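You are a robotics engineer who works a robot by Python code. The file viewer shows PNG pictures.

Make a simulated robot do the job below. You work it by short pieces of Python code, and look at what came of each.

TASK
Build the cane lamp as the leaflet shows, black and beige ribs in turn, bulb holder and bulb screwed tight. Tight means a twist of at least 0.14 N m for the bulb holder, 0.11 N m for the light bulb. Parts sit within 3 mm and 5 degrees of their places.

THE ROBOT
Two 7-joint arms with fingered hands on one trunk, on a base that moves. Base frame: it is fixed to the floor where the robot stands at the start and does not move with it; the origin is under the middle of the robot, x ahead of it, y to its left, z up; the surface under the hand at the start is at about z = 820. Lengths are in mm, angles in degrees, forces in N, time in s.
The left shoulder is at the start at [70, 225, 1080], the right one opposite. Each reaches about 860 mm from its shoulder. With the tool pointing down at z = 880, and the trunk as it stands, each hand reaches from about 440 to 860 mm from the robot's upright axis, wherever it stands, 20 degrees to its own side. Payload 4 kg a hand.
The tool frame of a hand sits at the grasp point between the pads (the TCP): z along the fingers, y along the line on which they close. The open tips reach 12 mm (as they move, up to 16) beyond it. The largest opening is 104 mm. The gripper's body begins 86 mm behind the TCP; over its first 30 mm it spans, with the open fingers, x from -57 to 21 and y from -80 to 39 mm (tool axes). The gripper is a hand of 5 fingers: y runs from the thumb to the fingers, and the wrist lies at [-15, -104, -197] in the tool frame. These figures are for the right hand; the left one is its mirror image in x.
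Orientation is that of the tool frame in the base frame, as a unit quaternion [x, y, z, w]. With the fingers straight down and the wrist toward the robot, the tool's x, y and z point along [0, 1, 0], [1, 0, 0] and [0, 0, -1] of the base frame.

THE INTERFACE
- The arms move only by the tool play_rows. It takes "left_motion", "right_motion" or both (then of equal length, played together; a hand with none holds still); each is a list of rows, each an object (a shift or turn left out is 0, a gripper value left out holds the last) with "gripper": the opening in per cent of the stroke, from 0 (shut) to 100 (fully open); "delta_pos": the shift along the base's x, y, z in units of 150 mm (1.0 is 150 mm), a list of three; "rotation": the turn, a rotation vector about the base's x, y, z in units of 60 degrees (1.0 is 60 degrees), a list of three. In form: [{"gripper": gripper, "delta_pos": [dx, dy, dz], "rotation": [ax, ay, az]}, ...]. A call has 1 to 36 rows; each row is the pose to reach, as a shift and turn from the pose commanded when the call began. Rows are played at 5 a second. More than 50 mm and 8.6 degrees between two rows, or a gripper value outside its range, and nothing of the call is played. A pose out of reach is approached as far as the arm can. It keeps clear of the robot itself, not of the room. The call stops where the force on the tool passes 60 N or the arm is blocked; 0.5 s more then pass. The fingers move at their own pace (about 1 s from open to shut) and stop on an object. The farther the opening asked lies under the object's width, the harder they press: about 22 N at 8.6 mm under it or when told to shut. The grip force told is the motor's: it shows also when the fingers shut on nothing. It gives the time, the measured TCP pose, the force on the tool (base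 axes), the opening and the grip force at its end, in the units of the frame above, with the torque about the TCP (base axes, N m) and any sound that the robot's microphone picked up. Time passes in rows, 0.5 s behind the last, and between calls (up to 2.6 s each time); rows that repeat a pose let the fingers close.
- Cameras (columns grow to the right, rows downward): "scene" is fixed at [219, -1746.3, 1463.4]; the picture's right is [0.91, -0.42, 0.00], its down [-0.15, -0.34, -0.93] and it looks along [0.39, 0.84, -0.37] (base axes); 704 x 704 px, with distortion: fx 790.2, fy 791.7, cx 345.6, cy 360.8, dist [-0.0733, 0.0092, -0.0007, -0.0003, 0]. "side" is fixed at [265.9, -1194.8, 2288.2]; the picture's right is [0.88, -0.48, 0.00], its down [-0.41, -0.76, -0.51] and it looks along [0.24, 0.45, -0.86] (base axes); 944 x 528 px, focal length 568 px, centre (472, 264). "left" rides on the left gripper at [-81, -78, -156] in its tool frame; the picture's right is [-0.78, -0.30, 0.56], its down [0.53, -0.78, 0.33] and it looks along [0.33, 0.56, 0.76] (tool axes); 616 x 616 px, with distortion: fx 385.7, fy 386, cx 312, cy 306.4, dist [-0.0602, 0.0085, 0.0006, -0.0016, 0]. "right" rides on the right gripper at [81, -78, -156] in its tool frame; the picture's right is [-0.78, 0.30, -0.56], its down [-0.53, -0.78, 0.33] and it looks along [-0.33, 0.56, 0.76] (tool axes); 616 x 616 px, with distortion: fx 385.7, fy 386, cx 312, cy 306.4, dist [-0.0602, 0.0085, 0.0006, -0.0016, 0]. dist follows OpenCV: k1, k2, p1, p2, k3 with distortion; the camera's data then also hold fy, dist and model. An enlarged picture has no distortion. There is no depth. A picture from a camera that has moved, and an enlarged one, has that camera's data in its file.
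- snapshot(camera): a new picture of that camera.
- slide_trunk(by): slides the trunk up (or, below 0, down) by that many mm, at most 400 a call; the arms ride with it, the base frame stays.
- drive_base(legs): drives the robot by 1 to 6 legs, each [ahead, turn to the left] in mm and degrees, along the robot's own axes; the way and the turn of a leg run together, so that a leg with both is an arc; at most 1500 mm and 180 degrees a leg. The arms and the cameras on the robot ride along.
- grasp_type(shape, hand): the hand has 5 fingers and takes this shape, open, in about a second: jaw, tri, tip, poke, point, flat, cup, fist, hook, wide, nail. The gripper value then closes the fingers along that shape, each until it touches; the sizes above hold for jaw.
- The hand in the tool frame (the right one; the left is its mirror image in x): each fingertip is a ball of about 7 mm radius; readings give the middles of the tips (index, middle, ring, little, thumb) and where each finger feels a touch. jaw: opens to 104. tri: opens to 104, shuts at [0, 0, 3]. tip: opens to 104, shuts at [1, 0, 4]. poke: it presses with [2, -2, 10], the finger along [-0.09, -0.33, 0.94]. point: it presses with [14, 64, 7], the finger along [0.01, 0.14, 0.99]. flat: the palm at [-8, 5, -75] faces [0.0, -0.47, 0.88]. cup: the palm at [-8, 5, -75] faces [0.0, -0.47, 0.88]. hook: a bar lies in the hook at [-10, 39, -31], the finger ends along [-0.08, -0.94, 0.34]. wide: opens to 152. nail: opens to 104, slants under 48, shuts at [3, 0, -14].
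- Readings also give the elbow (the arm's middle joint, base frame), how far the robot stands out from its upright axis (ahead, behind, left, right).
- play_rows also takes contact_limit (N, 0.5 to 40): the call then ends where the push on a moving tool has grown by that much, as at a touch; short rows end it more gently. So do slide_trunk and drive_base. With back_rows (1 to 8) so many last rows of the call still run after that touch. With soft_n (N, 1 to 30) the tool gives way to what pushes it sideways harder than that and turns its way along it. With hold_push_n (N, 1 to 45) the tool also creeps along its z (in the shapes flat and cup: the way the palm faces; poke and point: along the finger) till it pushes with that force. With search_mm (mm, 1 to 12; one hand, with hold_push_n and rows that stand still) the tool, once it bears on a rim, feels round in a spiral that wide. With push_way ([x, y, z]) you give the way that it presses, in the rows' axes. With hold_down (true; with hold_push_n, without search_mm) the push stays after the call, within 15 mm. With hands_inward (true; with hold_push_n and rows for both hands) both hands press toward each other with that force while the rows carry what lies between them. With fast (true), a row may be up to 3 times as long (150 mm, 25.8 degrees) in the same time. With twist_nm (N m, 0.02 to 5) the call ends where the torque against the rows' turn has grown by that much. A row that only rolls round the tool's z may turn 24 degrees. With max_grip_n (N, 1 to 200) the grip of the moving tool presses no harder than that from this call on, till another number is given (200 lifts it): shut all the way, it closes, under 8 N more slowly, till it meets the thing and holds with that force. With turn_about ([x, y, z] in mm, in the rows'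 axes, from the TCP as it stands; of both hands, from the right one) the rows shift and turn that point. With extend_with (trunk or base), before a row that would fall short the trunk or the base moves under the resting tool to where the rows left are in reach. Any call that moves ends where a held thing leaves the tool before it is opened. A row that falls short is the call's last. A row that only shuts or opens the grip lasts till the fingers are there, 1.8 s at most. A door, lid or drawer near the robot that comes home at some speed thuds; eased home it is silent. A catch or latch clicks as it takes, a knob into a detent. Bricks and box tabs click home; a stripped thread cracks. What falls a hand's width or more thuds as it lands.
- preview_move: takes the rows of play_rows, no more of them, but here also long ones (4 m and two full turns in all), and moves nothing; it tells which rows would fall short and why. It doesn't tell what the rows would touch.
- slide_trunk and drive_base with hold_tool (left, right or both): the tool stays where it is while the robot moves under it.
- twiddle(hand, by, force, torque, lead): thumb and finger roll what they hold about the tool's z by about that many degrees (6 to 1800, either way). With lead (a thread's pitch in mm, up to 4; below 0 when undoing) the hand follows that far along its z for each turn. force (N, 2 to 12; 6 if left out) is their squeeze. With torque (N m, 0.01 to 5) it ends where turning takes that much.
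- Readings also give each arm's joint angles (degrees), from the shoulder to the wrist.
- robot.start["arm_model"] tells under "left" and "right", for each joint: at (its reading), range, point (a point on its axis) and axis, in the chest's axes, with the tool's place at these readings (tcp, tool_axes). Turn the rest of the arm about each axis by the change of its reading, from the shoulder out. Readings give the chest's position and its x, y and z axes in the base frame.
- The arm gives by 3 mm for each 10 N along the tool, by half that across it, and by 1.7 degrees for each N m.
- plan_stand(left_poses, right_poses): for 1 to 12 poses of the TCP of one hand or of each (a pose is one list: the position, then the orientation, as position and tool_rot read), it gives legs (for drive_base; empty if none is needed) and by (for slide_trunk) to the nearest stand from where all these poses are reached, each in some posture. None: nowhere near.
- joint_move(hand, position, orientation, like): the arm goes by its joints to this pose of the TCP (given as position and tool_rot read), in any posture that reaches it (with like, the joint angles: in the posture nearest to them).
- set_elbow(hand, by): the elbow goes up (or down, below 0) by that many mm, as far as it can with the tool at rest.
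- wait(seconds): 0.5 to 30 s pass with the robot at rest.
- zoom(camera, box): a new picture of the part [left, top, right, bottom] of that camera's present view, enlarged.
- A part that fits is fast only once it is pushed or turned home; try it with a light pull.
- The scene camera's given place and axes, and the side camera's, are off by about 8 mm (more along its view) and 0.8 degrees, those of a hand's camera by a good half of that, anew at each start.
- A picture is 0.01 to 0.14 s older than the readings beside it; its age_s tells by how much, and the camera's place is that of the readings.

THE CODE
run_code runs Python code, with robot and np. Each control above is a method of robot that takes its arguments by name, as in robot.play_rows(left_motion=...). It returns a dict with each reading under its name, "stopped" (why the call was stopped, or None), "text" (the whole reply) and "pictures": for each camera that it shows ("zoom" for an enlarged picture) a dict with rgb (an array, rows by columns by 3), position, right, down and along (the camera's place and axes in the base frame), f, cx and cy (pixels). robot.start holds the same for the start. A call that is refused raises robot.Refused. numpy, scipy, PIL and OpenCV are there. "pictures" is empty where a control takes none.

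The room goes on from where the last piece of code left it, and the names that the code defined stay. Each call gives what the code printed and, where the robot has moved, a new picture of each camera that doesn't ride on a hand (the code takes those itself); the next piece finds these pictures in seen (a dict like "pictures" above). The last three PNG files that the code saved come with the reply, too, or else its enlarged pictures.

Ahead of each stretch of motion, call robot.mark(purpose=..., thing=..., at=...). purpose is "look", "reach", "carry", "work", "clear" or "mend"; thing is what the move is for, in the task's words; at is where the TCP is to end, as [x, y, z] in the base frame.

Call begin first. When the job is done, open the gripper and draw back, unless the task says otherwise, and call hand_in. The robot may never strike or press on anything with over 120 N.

Request:
begin()

```text
The code runs in /workdir/runs/start0.
time: 0.0
left_position: [499.1, 352.2, 1077.6]
left_tool_rot: [0.707, 0.707, 0.0, 0.0]
left_wrist_force: [-1.0, 1.1, -0.2]
left_moment: [0.01, -0.03, -0.02]
left_grip_width: 103.7
left_grasp_force: 0.0
left_shape: jaw
left_fingertips: [[-6.3, 57.9, 3.0], [11.1, 59.3, 4.2], [28.3, 59.7, 0.1], [42.7, 57.1, -19.5], [0.6, -59.0, 1.7]]
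left_joint angles: [67.7, 54.0, -18.1, 109.0, 64.6, -114.8, 28.7]
left_elbow: [261.6, 487.5, 1020.5]
right_position: [412.2, -393.0, 1115.7]
right_tool_rot: [0.707, 0.707, 0.0, -0.001]
right_wrist_force: [0.3, 0.4, 0.3]
right_moment: [0.01, -0.01, -0.03]
right_grip_width: 103.7
right_grasp_force: 0.0
right_shape: jaw
right_fingertips: [[6.0, 58.6, 2.2], [-10.6, 59.1, 3.9], [-28.1, 59.5, 0.4], [-42.8, 57.0, -19.0], [0.6, -59.5, 1.8]]
right_joint angles: [95.7, 81.6, -47.9, 114.5, -89.3, 101.8, -148.6]
right_elbow: [130.5, -549.5, 1099.7]
trunk travel left (down, up): [-575.0, 365.0]
robot x, y, heading: [-0.3, -0.9, 0.2]
stands out: [575.0, 270.0, 568.0, 619.0]
chest position: [0.7, 0.2, 1080.4]
chest axes: [[1.0, 0.0, -0.0001], [0.0, 1.0, 0.0], [0.0001, 0.0, 1.0]]
at 0 s; pictures: scene, side
```

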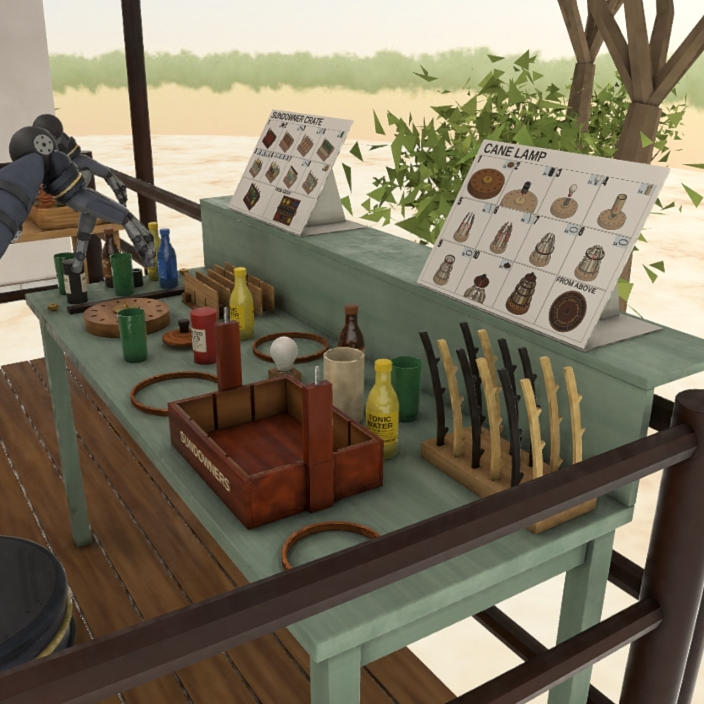

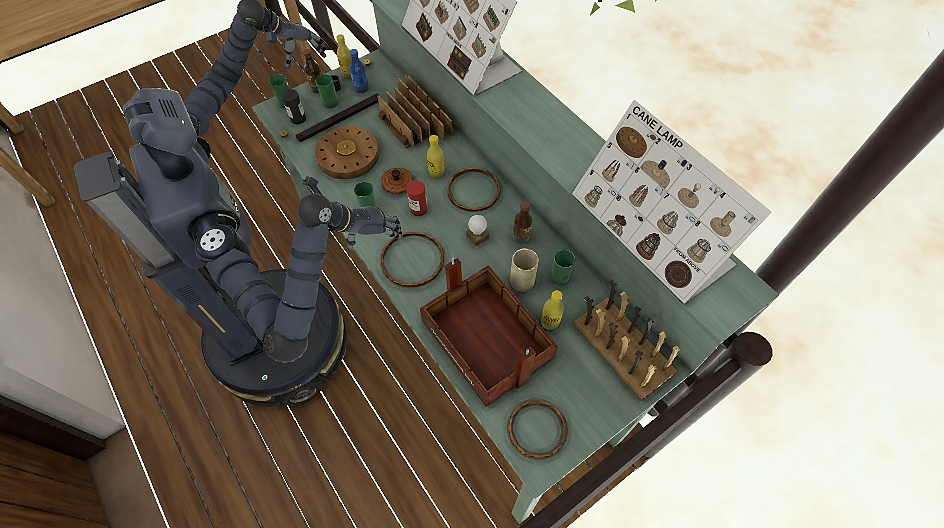

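```python
from PIL import Image
import numpy as np, cv2
def save(p,name): Image.fromarray(p['rgb']).save(name)
def z(cam,box,name=None):
    r=robot.zoom(camera=cam,box=box); p=r['pictures']['zoom']
    if name: save(p,name)
    return p
p=z('scene',[410,130,680,360],'a.png'); print(p['rgb'].shape,{k:v for k,v in p.items() if k!='rgb'})
p=z('side',[560,90,780,310],'b.png'); print(p['rgb'].shape)
print(robot.start.keys())
print(robot.start['arm_model'])
```

```text
(704, 704, 3) {'position': array([  219. , -1746.3,  1463.4]), 'right': array([ 0.9096, -0.4155,  0.    ]), 'down': array([-0.1541, -0.3374, -0.9287]), 'along': array([ 0.3859,  0.8447, -0.3709]), 'f': 2011.4, 'cx': -164.2, 'cy': 651.5, 'age_s': 0.097}
(528, 944, 3)
dict_keys(['stopped', 'text', 'time', 'left_position', 'left_tool_rot', 'left_wrist_force', 'left_moment', 'left_grip_width', 'left_grasp_force', 'left_shape', 'left_fingertips', 'left_joint angles', 'left_elbow', 'right_position', 'right_tool_rot', 'right_wrist_force', 'right_moment', 'right_grip_width', 'right_grasp_force', 'right_shape', 'right_fingertips', 'right_joint angles', 'right_elbow', 'trunk travel left (down, up)', 'robot x, y, heading', 'stands out', 'chest position', 'chest axes', 'pictures', 'arm_model'])
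{'left': {'at': [67.73, 54.0, -18.09, 109.01, 64.56, -114.82, 28.72], 'range': [[-66.0, 170.0], [-23.0, 147.0], [-147.0, 147.0], [2.0, 144.0], [-164.0, 164.0], [-115.0, 115.0], [-172.0, 172.0]], 'point': [[69.8, 155.0, 0.1], [69.8, 225.0, 0.1], [123.7, 305.1, -22.0], [261.2, 488.3, -57.7], [313.4, 459.2, 24.0], [394.1, 367.3, 195.6], [427.2, 367.3, 151.7]], 'axis': [[0.0, -1.0, 0.0], [0.3788, 0.0, 0.9255], [-0.544, -0.809, 0.2227], [0.5941, -0.5588, -0.5786], [-0.383, 0.436, -0.8144], [-0.3836, -0.877, -0.2892], [-0.6019, 0.0, 0.7986]], 'slides': [False, False, False, False, False, False, False], 'tcp': [498.6, 352.3, -1.6], 'tool_axes': [[-0.0001, 1.0, -0.0001], [1.0, 0.0001, 0.0001], [0.0001, -0.0001, -1.0]]}, 'right': {'at': [95.74, 81.64, -47.95, 114.5, -89.33, 101.82, -148.63], 'range': [[-66.0, 170.0], [-23.0, 147.0], [-147.0, 147.0], [2.0, 144.0], [-164.0, 164.0], [-115.0, 115.0], [-172.0, 172.0]], 'point': [[69.8, -155.0, 0.1], [69.8, -225.0, 0.1], [84.2, -322.9, 1.5], [130.9, -549.3, 19.7], [193.0, -516.0, 92.3], [307.7, -408.8, 233.0], [340.8, -408.8, 189.0]], 'axis': [[0.0, -1.0, 0.0], [0.1001, 0.0, -0.995], [0.1446, -0.9894, 0.0146], [-0.7337, -0.0974, 0.6725], [0.5442, 0.5085, 0.6673], [-0.4154, 0.8544, -0.3123], [0.602, 0.0008, -0.7985]], 'slides': [False, False, False, False, False, False, False], 'tcp': [412.2, -393.6, 35.8], 'tool_axes': [[0.0003, 1.0, 0.0013], [1.0, -0.0003, 0.0002], [0.0002, 0.0013, -1.0]]}}
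at 0 s; pictures: a.png, b.png
```

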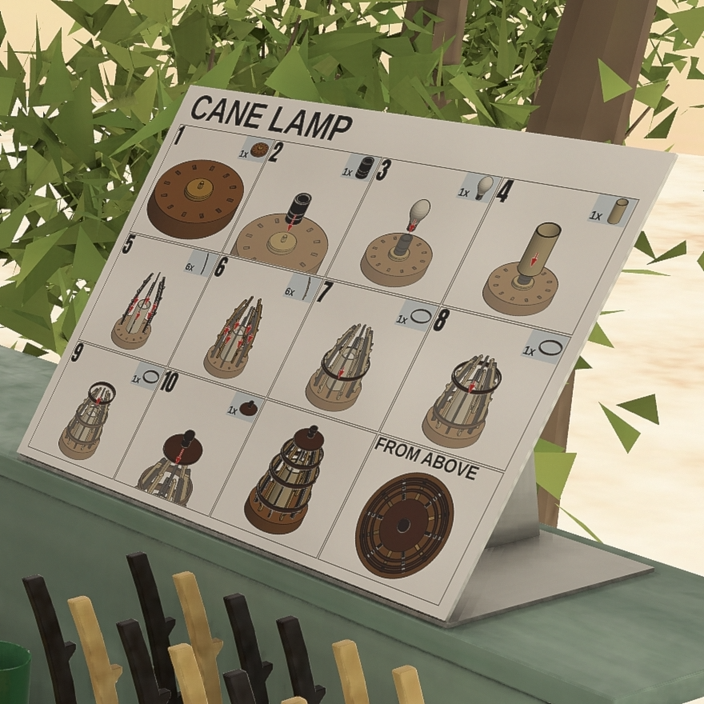

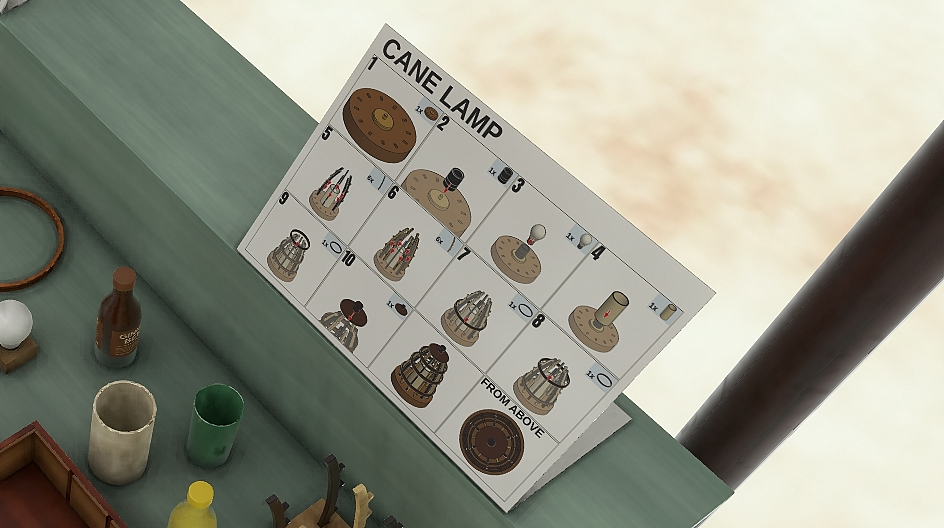

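```python
p=z('scene',[455,150,575,270],'a.png')
p=z('scene',[545,160,665,280],'b.png')
p=z('scene',[420,205,540,325],'c.png')
```

```text
at 0 s; pictures: a.png, b.png, c.png
```

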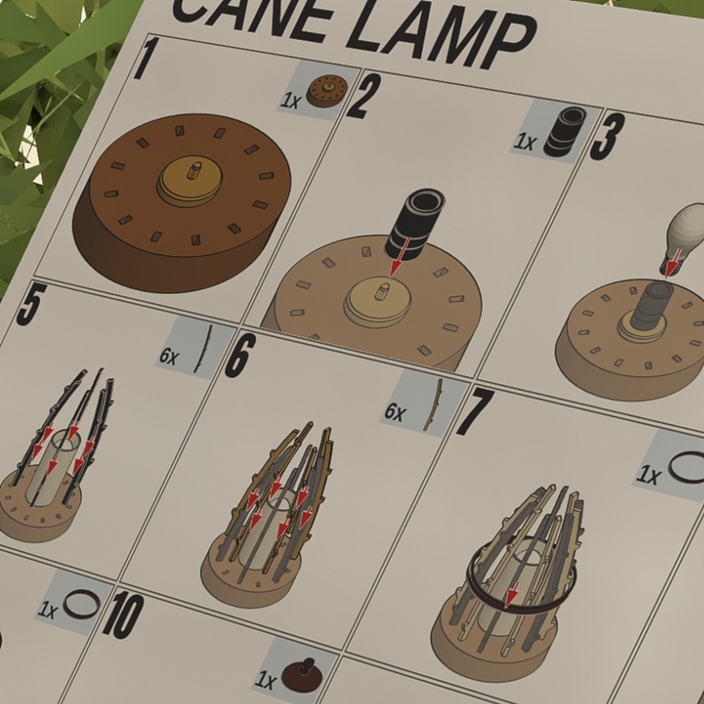

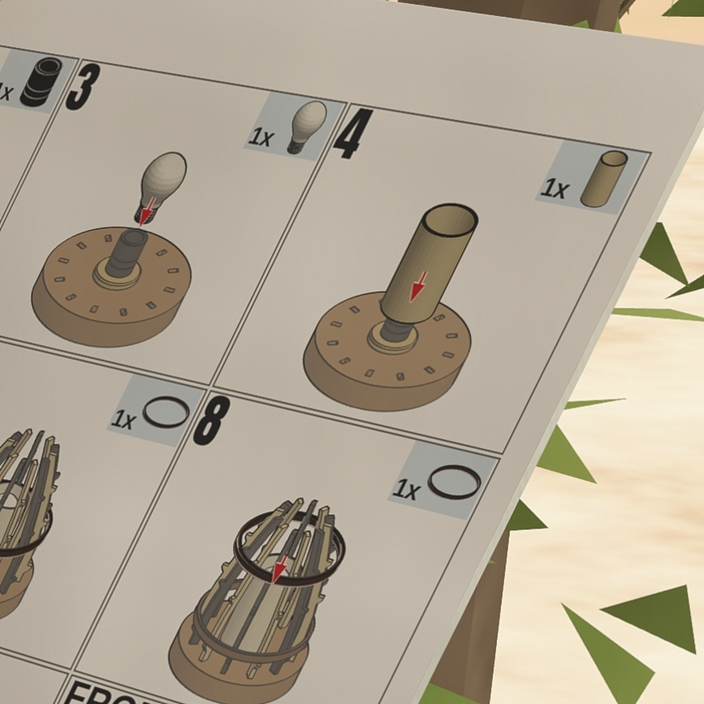

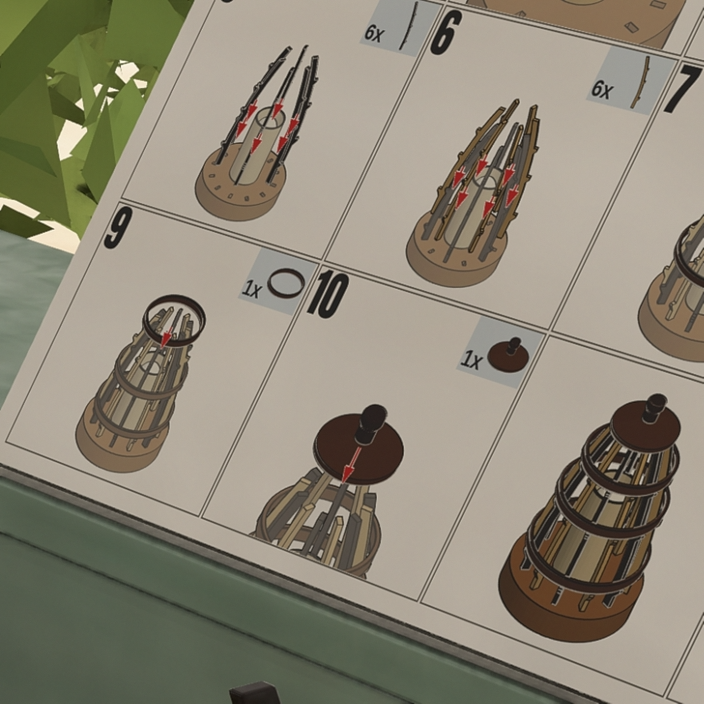

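```python
p=z('scene',[495,225,615,345],'a.png')
p=z('scene',[405,310,615,530],'b.png')
p=z('side',[540,270,720,410],'c.png')
```

```text
at 0 s; pictures: a.png, b.png, c.png
```

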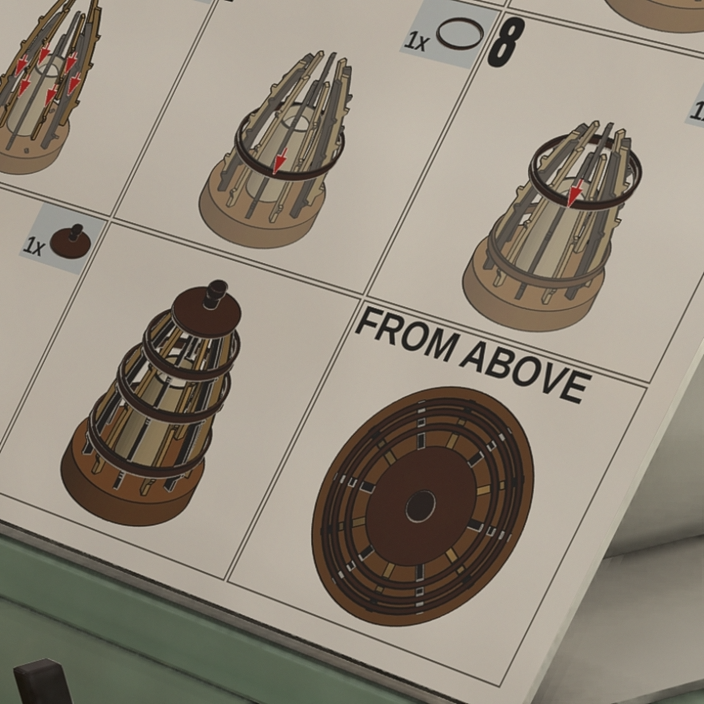

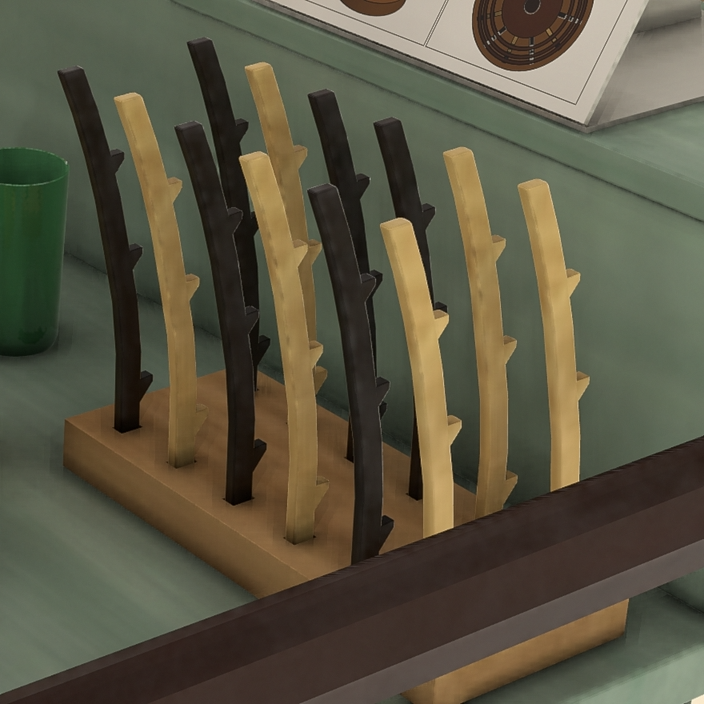

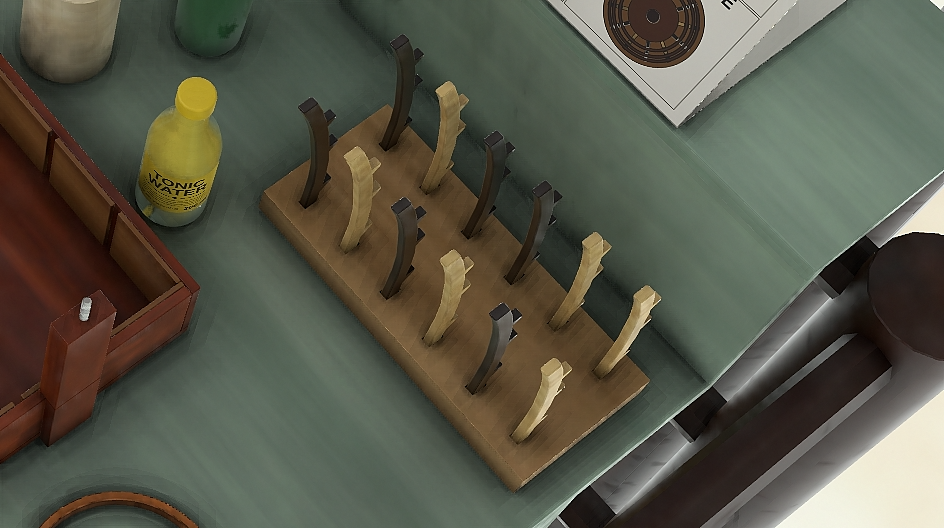

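```python
p=z('scene',[20,215,220,415],'a.png')
p=z('side',[240,30,480,190],'b.png')
p=z('side',[340,150,600,310],'c.png')
```

```text
at 0 s; pictures: a.png, b.png, c.png
```

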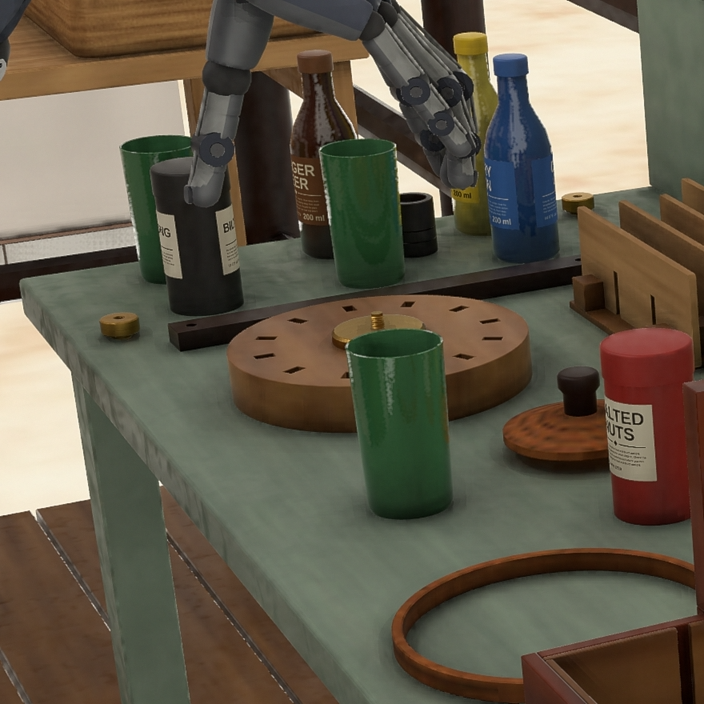

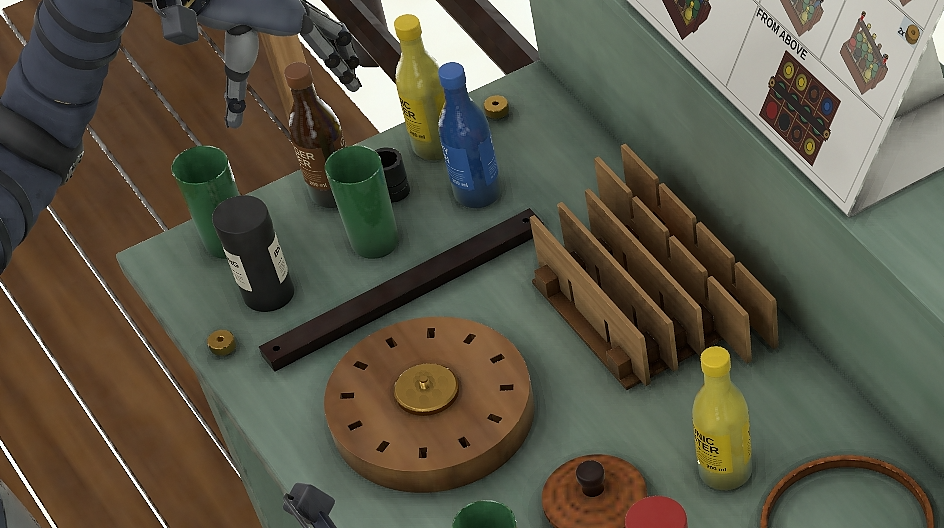

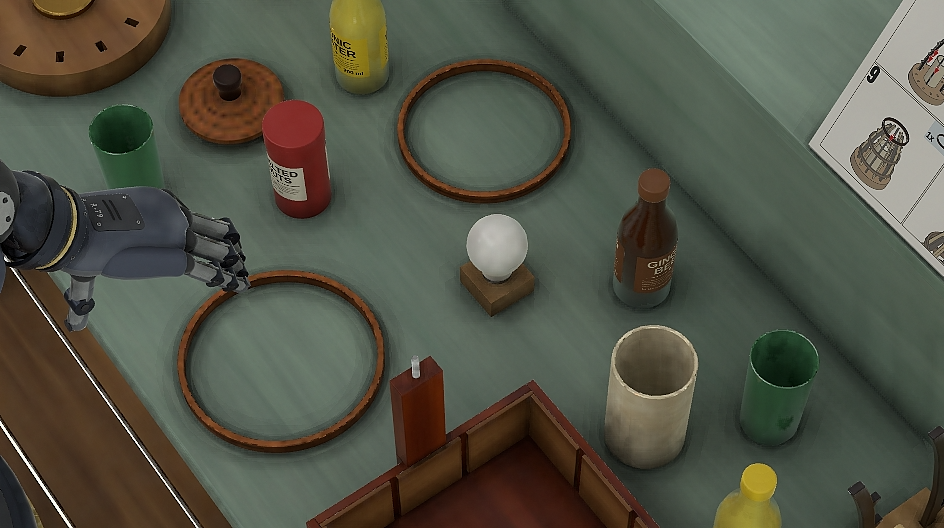

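```python
pl=robot.snapshot(camera='left')['pictures']['left']; save(pl,'a.png')
pr=robot.snapshot(camera='right')['pictures']['right']; save(pr,'b.png')
for p in (pl,pr): print({k:v for k,v in p.items() if k!='rgb'})
print({k:v for k,v in robot.start['pictures']['scene'].items() if k!='rgb'})
print({k:v for k,v in robot.start['pictures']['side'].items() if k!='rgb'})
```

```text
{'position': array([ 421.4,  271.6, 1234.6]), 'right': array([-0.2966, -0.7754, -0.5576]), 'down': array([-0.7776,  0.535 , -0.3304]), 'along': array([ 0.5544,  0.3355, -0.7615]), 'f': 385.7, 'cx': 312.0, 'cy': 306.4, 'fy': 386.0, 'dist': array([-0.0602,  0.0085,  0.0006, -0.0016,  0.    ]), 'model': 'radial', 'age_s': 0.092}
{'position': array([ 333.6, -311.7, 1270.4]), 'right': array([ 0.2962, -0.7763,  0.5564]), 'down': array([-0.7759, -0.5352, -0.3337]), 'along': array([ 0.5569, -0.3329, -0.7609]), 'f': 385.7, 'cx': 312.0, 'cy': 306.4, 'fy': 386.0, 'dist': array([-0.0602,  0.0085,  0.0006, -0.0016,  0.    ]), 'model': 'radial', 'age_s': 0.079}
{'position': array([  219. , -1746.3,  1463.4]), 'right': array([ 0.9096, -0.4155,  0.    ]), 'down': array([-0.1541, -0.3374, -0.9287]), 'along': array([ 0.3859,  0.8447, -0.3709]), 'f': 790.2, 'cx': 345.6, 'cy': 360.8, 'fy': 791.7, 'dist': array([-0.0733,  0.0092, -0.0007, -0.0003,  0.    ]), 'model': 'radial', 'age_s': 0.097}
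{'position': array([  265.9, -1194.8,  2288.2]), 'right': array([ 0.8797, -0.4755,  0.    ]), 'down': array([-0.4089, -0.7565, -0.5104]), 'along': array([ 0.2427,  0.449 , -0.8599]), 'f': 568.3, 'cx': 472.0, 'cy': 264.0, 'age_s': 0.099}
at 0 s; pictures: a.png, b.png
```

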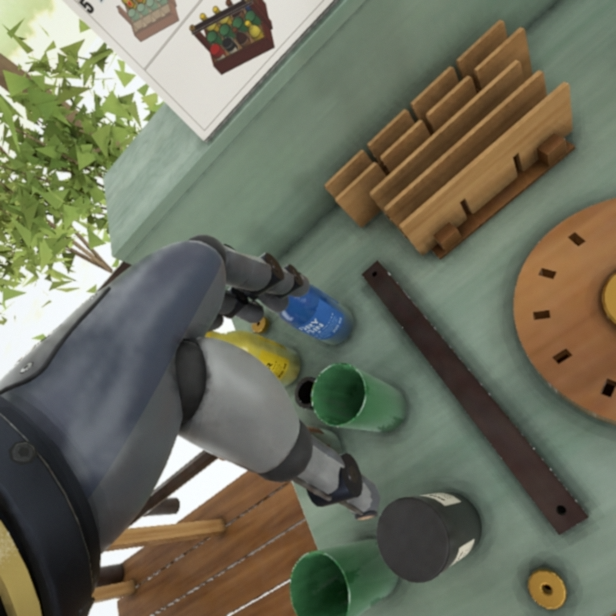

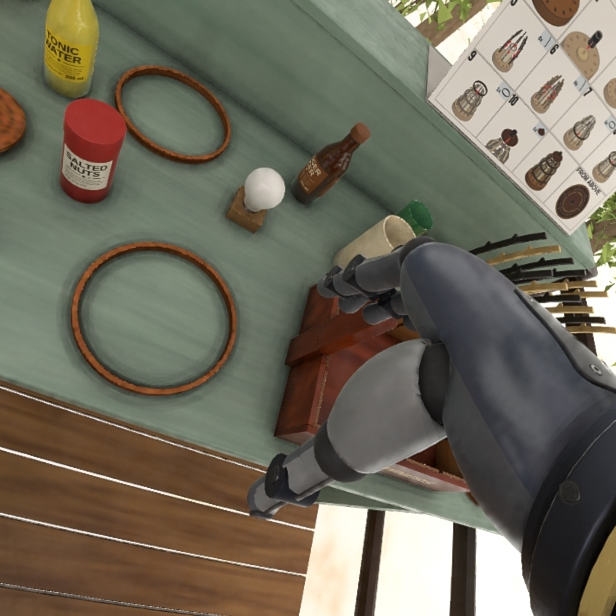

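```python
import pickle, os
from scipy.spatial.transform import Rotation as Rot
from scipy.optimize import least_squares
np.set_printoptions(precision=1,suppress=True,linewidth=160)
def KD(p):
    K=np.array([[p['f'],0,p['cx']],[0,p.get('fy',p['f']),p['cy']],[0,0,1.]])
    return K,np.array(p.get('dist',np.zeros(5)),float)
def RC(p):
    R=np.array([p['right'],p['down'],p['along']],float)
    U,_,Vt=np.linalg.svd(R); return U@Vt
def proj(p,X):
    X=np.atleast_2d(np.array(X,float)); K,D=KD(p)
    Xc=(X-np.array(p['position']))@RC(p).T
    x=Xc[:,0]/Xc[:,2]; y=Xc[:,1]/Xc[:,2]; r2=x*x+y*y
    k=1+D[0]*r2+D[1]*r2**2+D[4]*r2**3
    xd=x*k+2*D[2]*x*y+D[3]*(r2+2*x*x); yd=y*k+D[2]*(r2+2*y*y)+2*D[3]*x*y
    return np.stack([K[0,0]*xd+K[0,2],K[1,1]*yd+K[1,2]],1)
def ray(p,uv):
    K,D=KD(p); uv=np.atleast_2d(np.array(uv,float))
    n=cv2.undistortPointsIter(uv.reshape(-1,1,2),K,D,None,None,(3,50,1e-9)).reshape(-1,2)
    d=np.c_[n,np.ones(len(n))]@RC(p); return d/np.linalg.norm(d,axis=1,keepdims=True)
def onz(p,uv,zz):
    d=ray(p,uv); o=np.array(p['position']); t=(zz-o[2])/d[:,2]; return o+d*t[:,None]
def tri(obs):
    A=np.zeros((3,3));b=np.zeros(3)
    for p,uv in obs:
        d=ray(p,uv)[0]; M=np.eye(3)-np.outer(d,d); A+=M; b+=M@np.array(p['position'])
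    X=np.linalg.solve(A,b)
    return X,[round(float(np.linalg.norm(np.cross(X-np.array(p['position']),ray(p,uv)[0]))),1) for p,uv in obs]
def ortho(p,x0,x1,y0,y1,zz,s,grid=50):
    # picture: up=+x, left=+y
    H=int((x1-x0)*s);W=int((y1-y0)*s)
    v,u=np.mgrid[0:H,0:W]; X=np.stack([x1-v/s,y1-u/s,np.full(u.shape,zz)],-1).reshape(-1,3)
    q=proj(p,X).reshape(H,W,2).astype(np.float32)
    im=cv2.remap(p['rgb'],q[...,0],q[...,1],cv2.INTER_CUBIC)
    if grid:
        ov=im.copy()
        for x in np.arange(np.ceil(x0/grid)*grid,x1,grid):
            r=int(round((x1-x)*s)); cv2.line(ov,(0,r),(W,r),(255,255,0),1); cv2.putText(im,str(int(x)),(0,r-2),0,0.4,(255,255,255),1)
        for y in np.arange(np.ceil(y0/grid)*grid,y1,grid):
            c=int(round((y1-y)*s)); cv2.line(ov,(c,0),(c,H),(255,255,0),1); cv2.putText(im,str(int(y)),(c+1,10),0,0.35,(255,255,255),1)
        im=cv2.addWeighted(im,0.75,ov,0.25,0)
    return im
def sv(im,name): Image.fromarray(im).save(name)
pside=z('side',[230,20,740,480]); 
print(pside['rgb'].shape)
S0=robot.start['pictures']['side']
sv(ortho(S0,300,1100,-1200,600,820,0.9,100),'a.png')
PL0,PR0=pl,pr
```

```text
(528, 944, 3)
at 0 s; pictures: a.png
```

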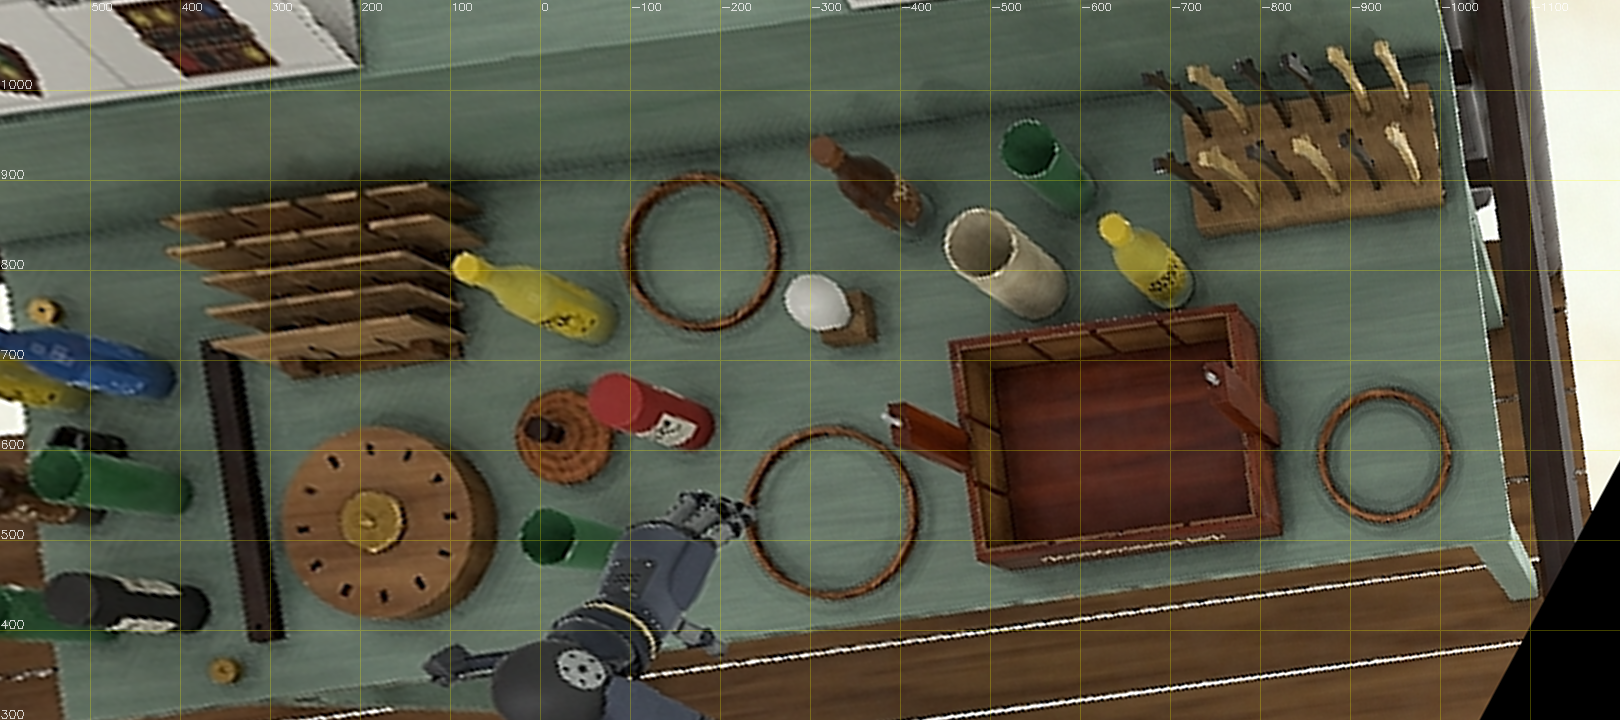

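```python
Z={}
Z['base_side']=z('side',[290,120,410,187],'a.png')
Z['base_scene']=z('scene',[70,250,190,370],'b.png')
Z['hold_left']=z('left',[240,300,420,480],'c.png')
```

```text
at 0 s; pictures: a.png, b.png, c.png
```

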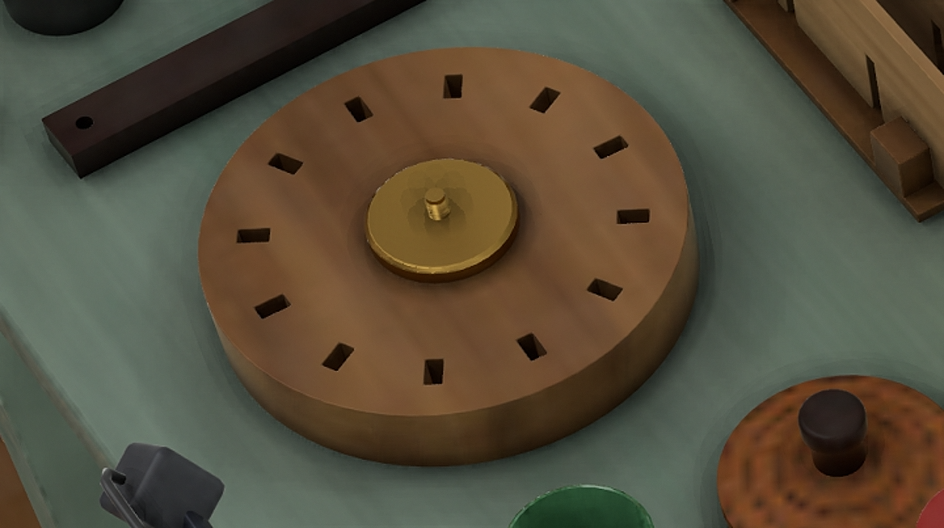

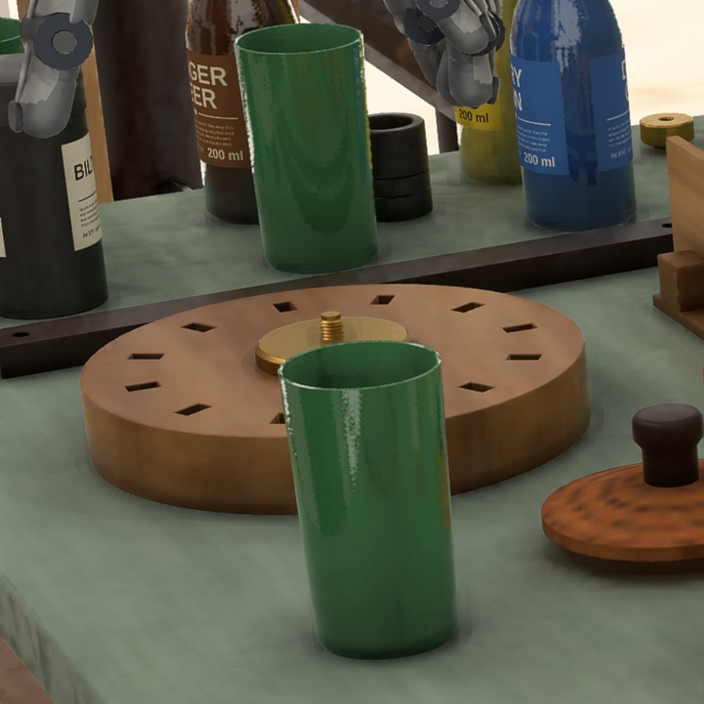

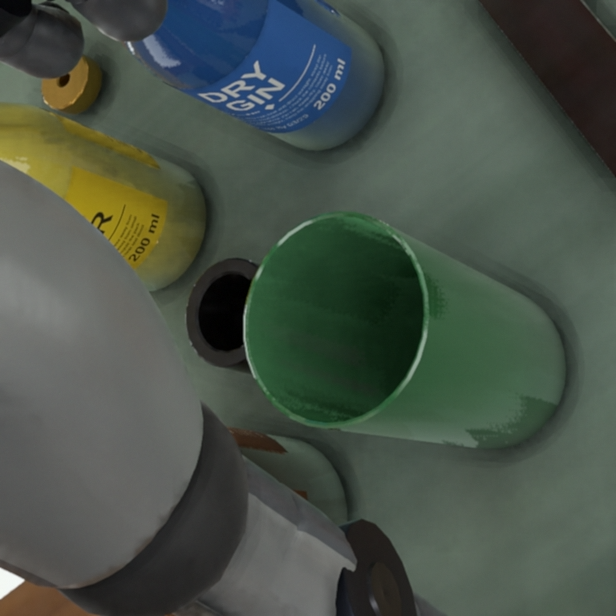

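```python
Z['bulb_scene']=z('scene',[250,310,370,430],'a.png')
Z['bulb_right']=z('right',[205,145,315,255],'b.png')
Z['hold_side']=z('side',[270,45,390,112],'c.png')
```

```text
at 0 s; pictures: a.png, b.png, c.png
```

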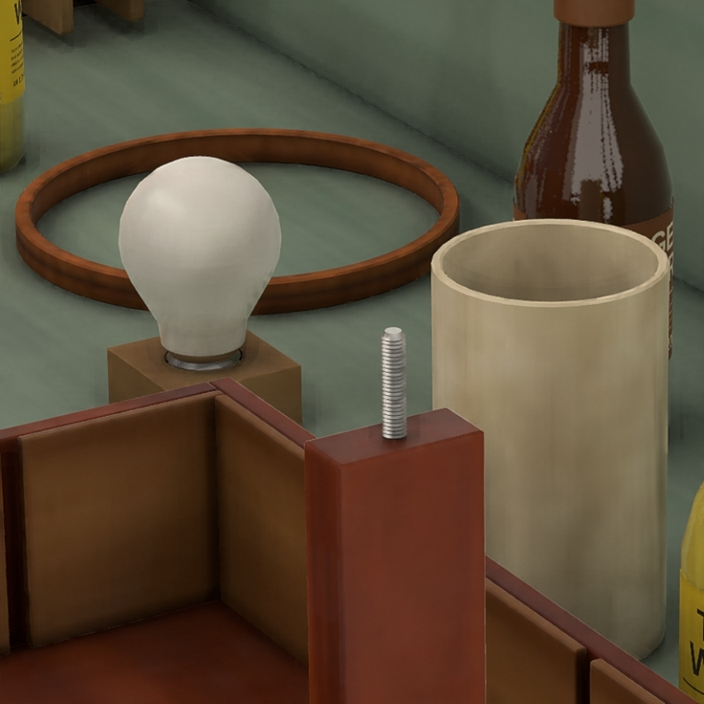

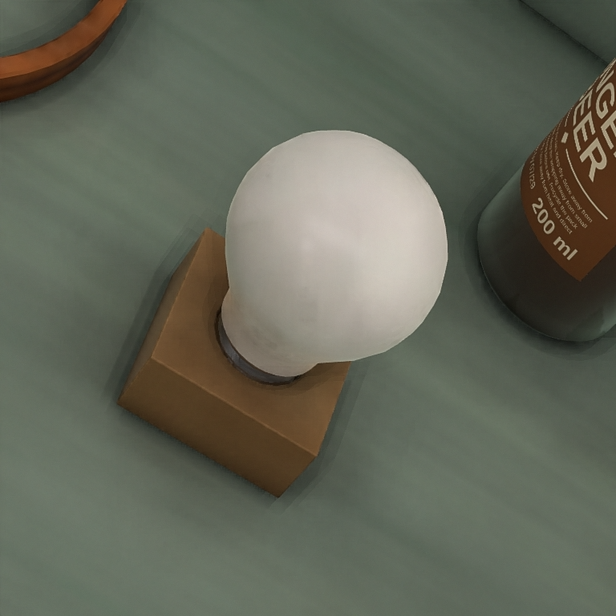

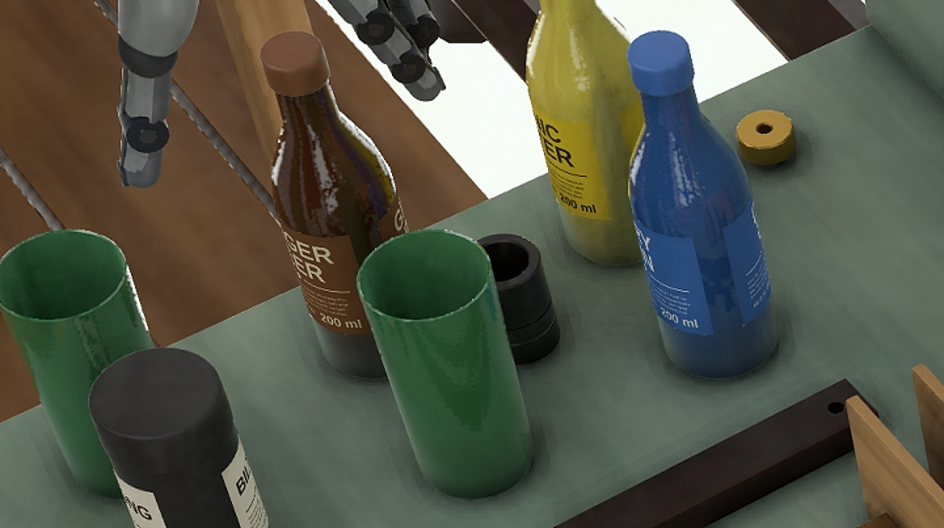

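```python
Z['L1']=z('left',[436,220,616,400],'a.png')
Z['L2']=z('left',[436,436,616,616],'b.png')
Z['L3']=z('left',[230,200,410,380],'c.png')
```

```text
at 0 s; pictures: a.png, b.png, c.png
```

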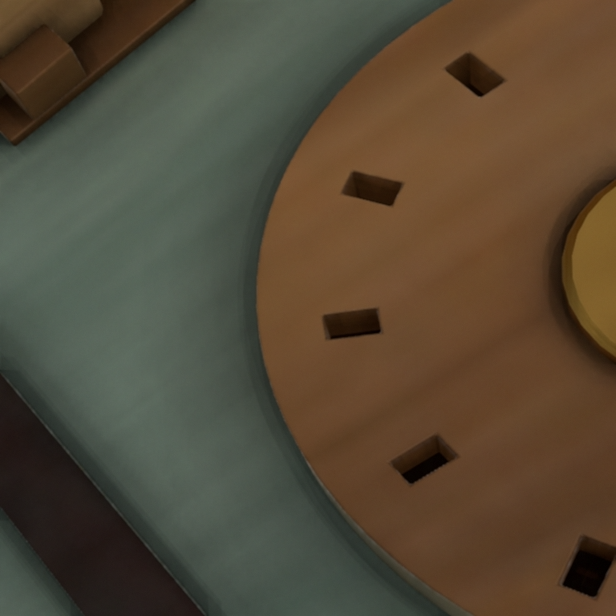

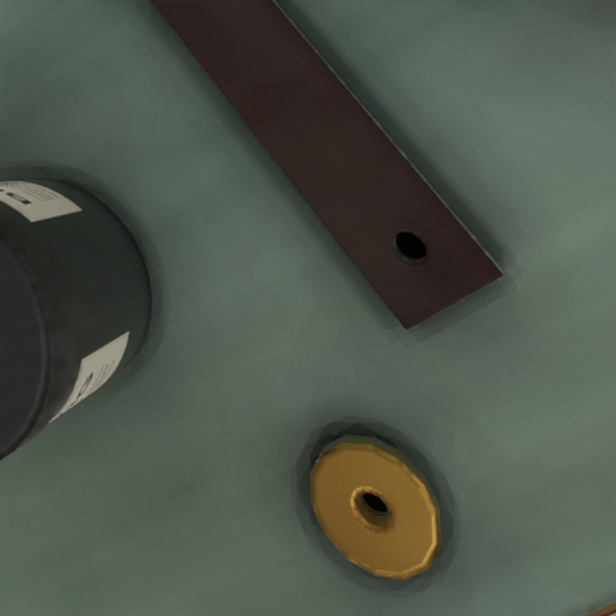

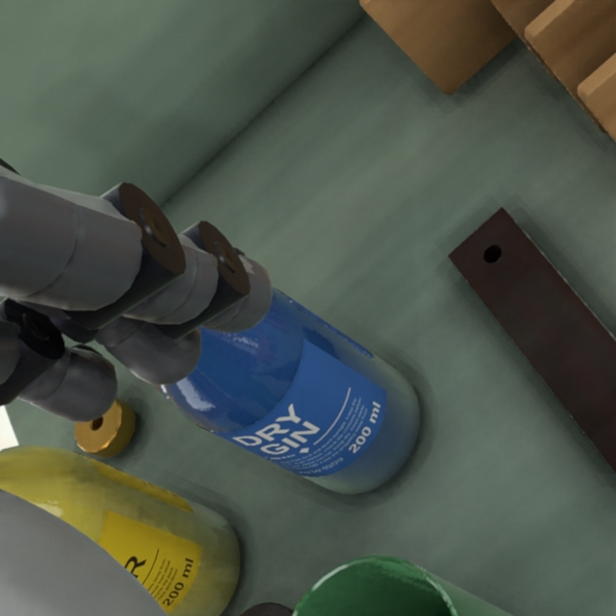

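```python
Z['R1']=z('right',[240,260,440,460],'a.png')
Z['crate_side']=z('side',[400,250,620,410],'b.png')
Z['crate_scene']=z('scene',[160,300,400,540],'c.png')
```

```text
at 0 s; pictures: a.png, b.png, c.png
```

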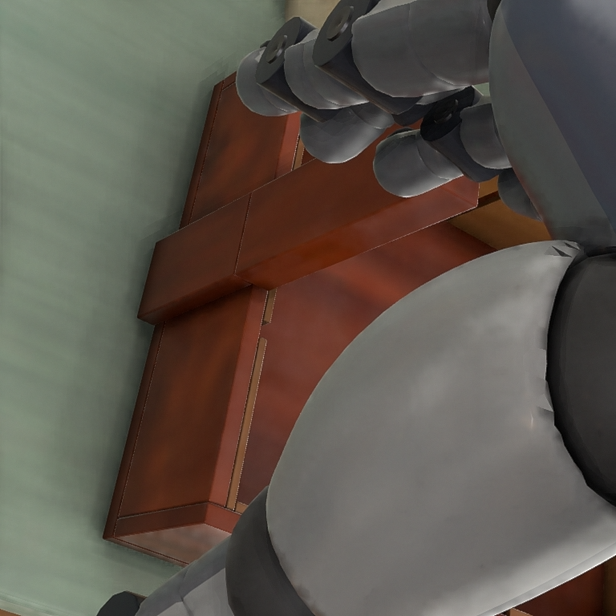

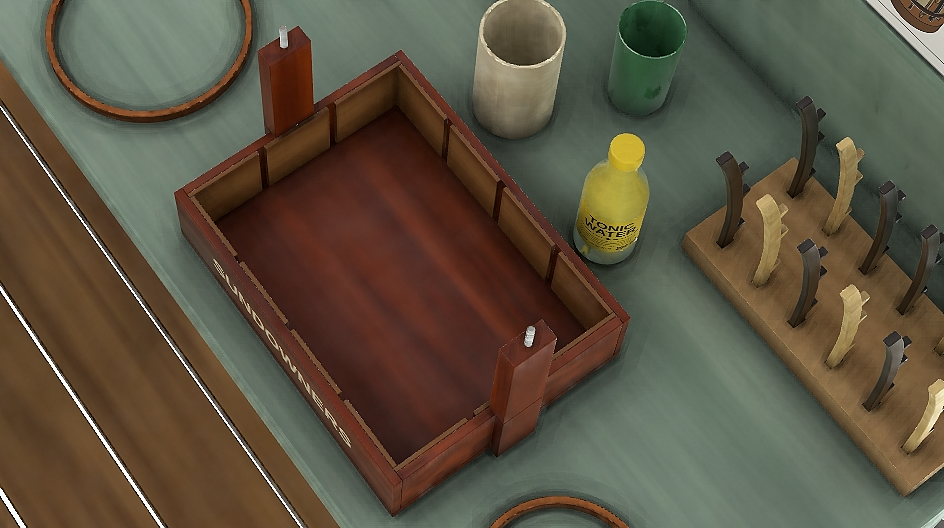

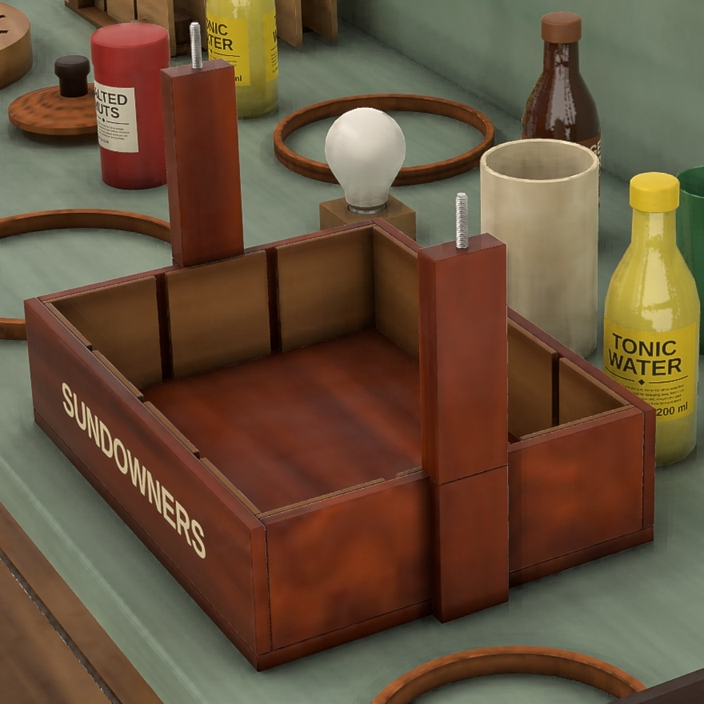

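```python
Z['R2']=z('right',[416,50,616,250],'a.png')
Z['R3']=z('right',[456,200,616,360],'b.png')
Z['R4']=z('right',[0,0,260,260],'c.png')
```

```text
at 0 s; pictures: a.png, b.png, c.png
```

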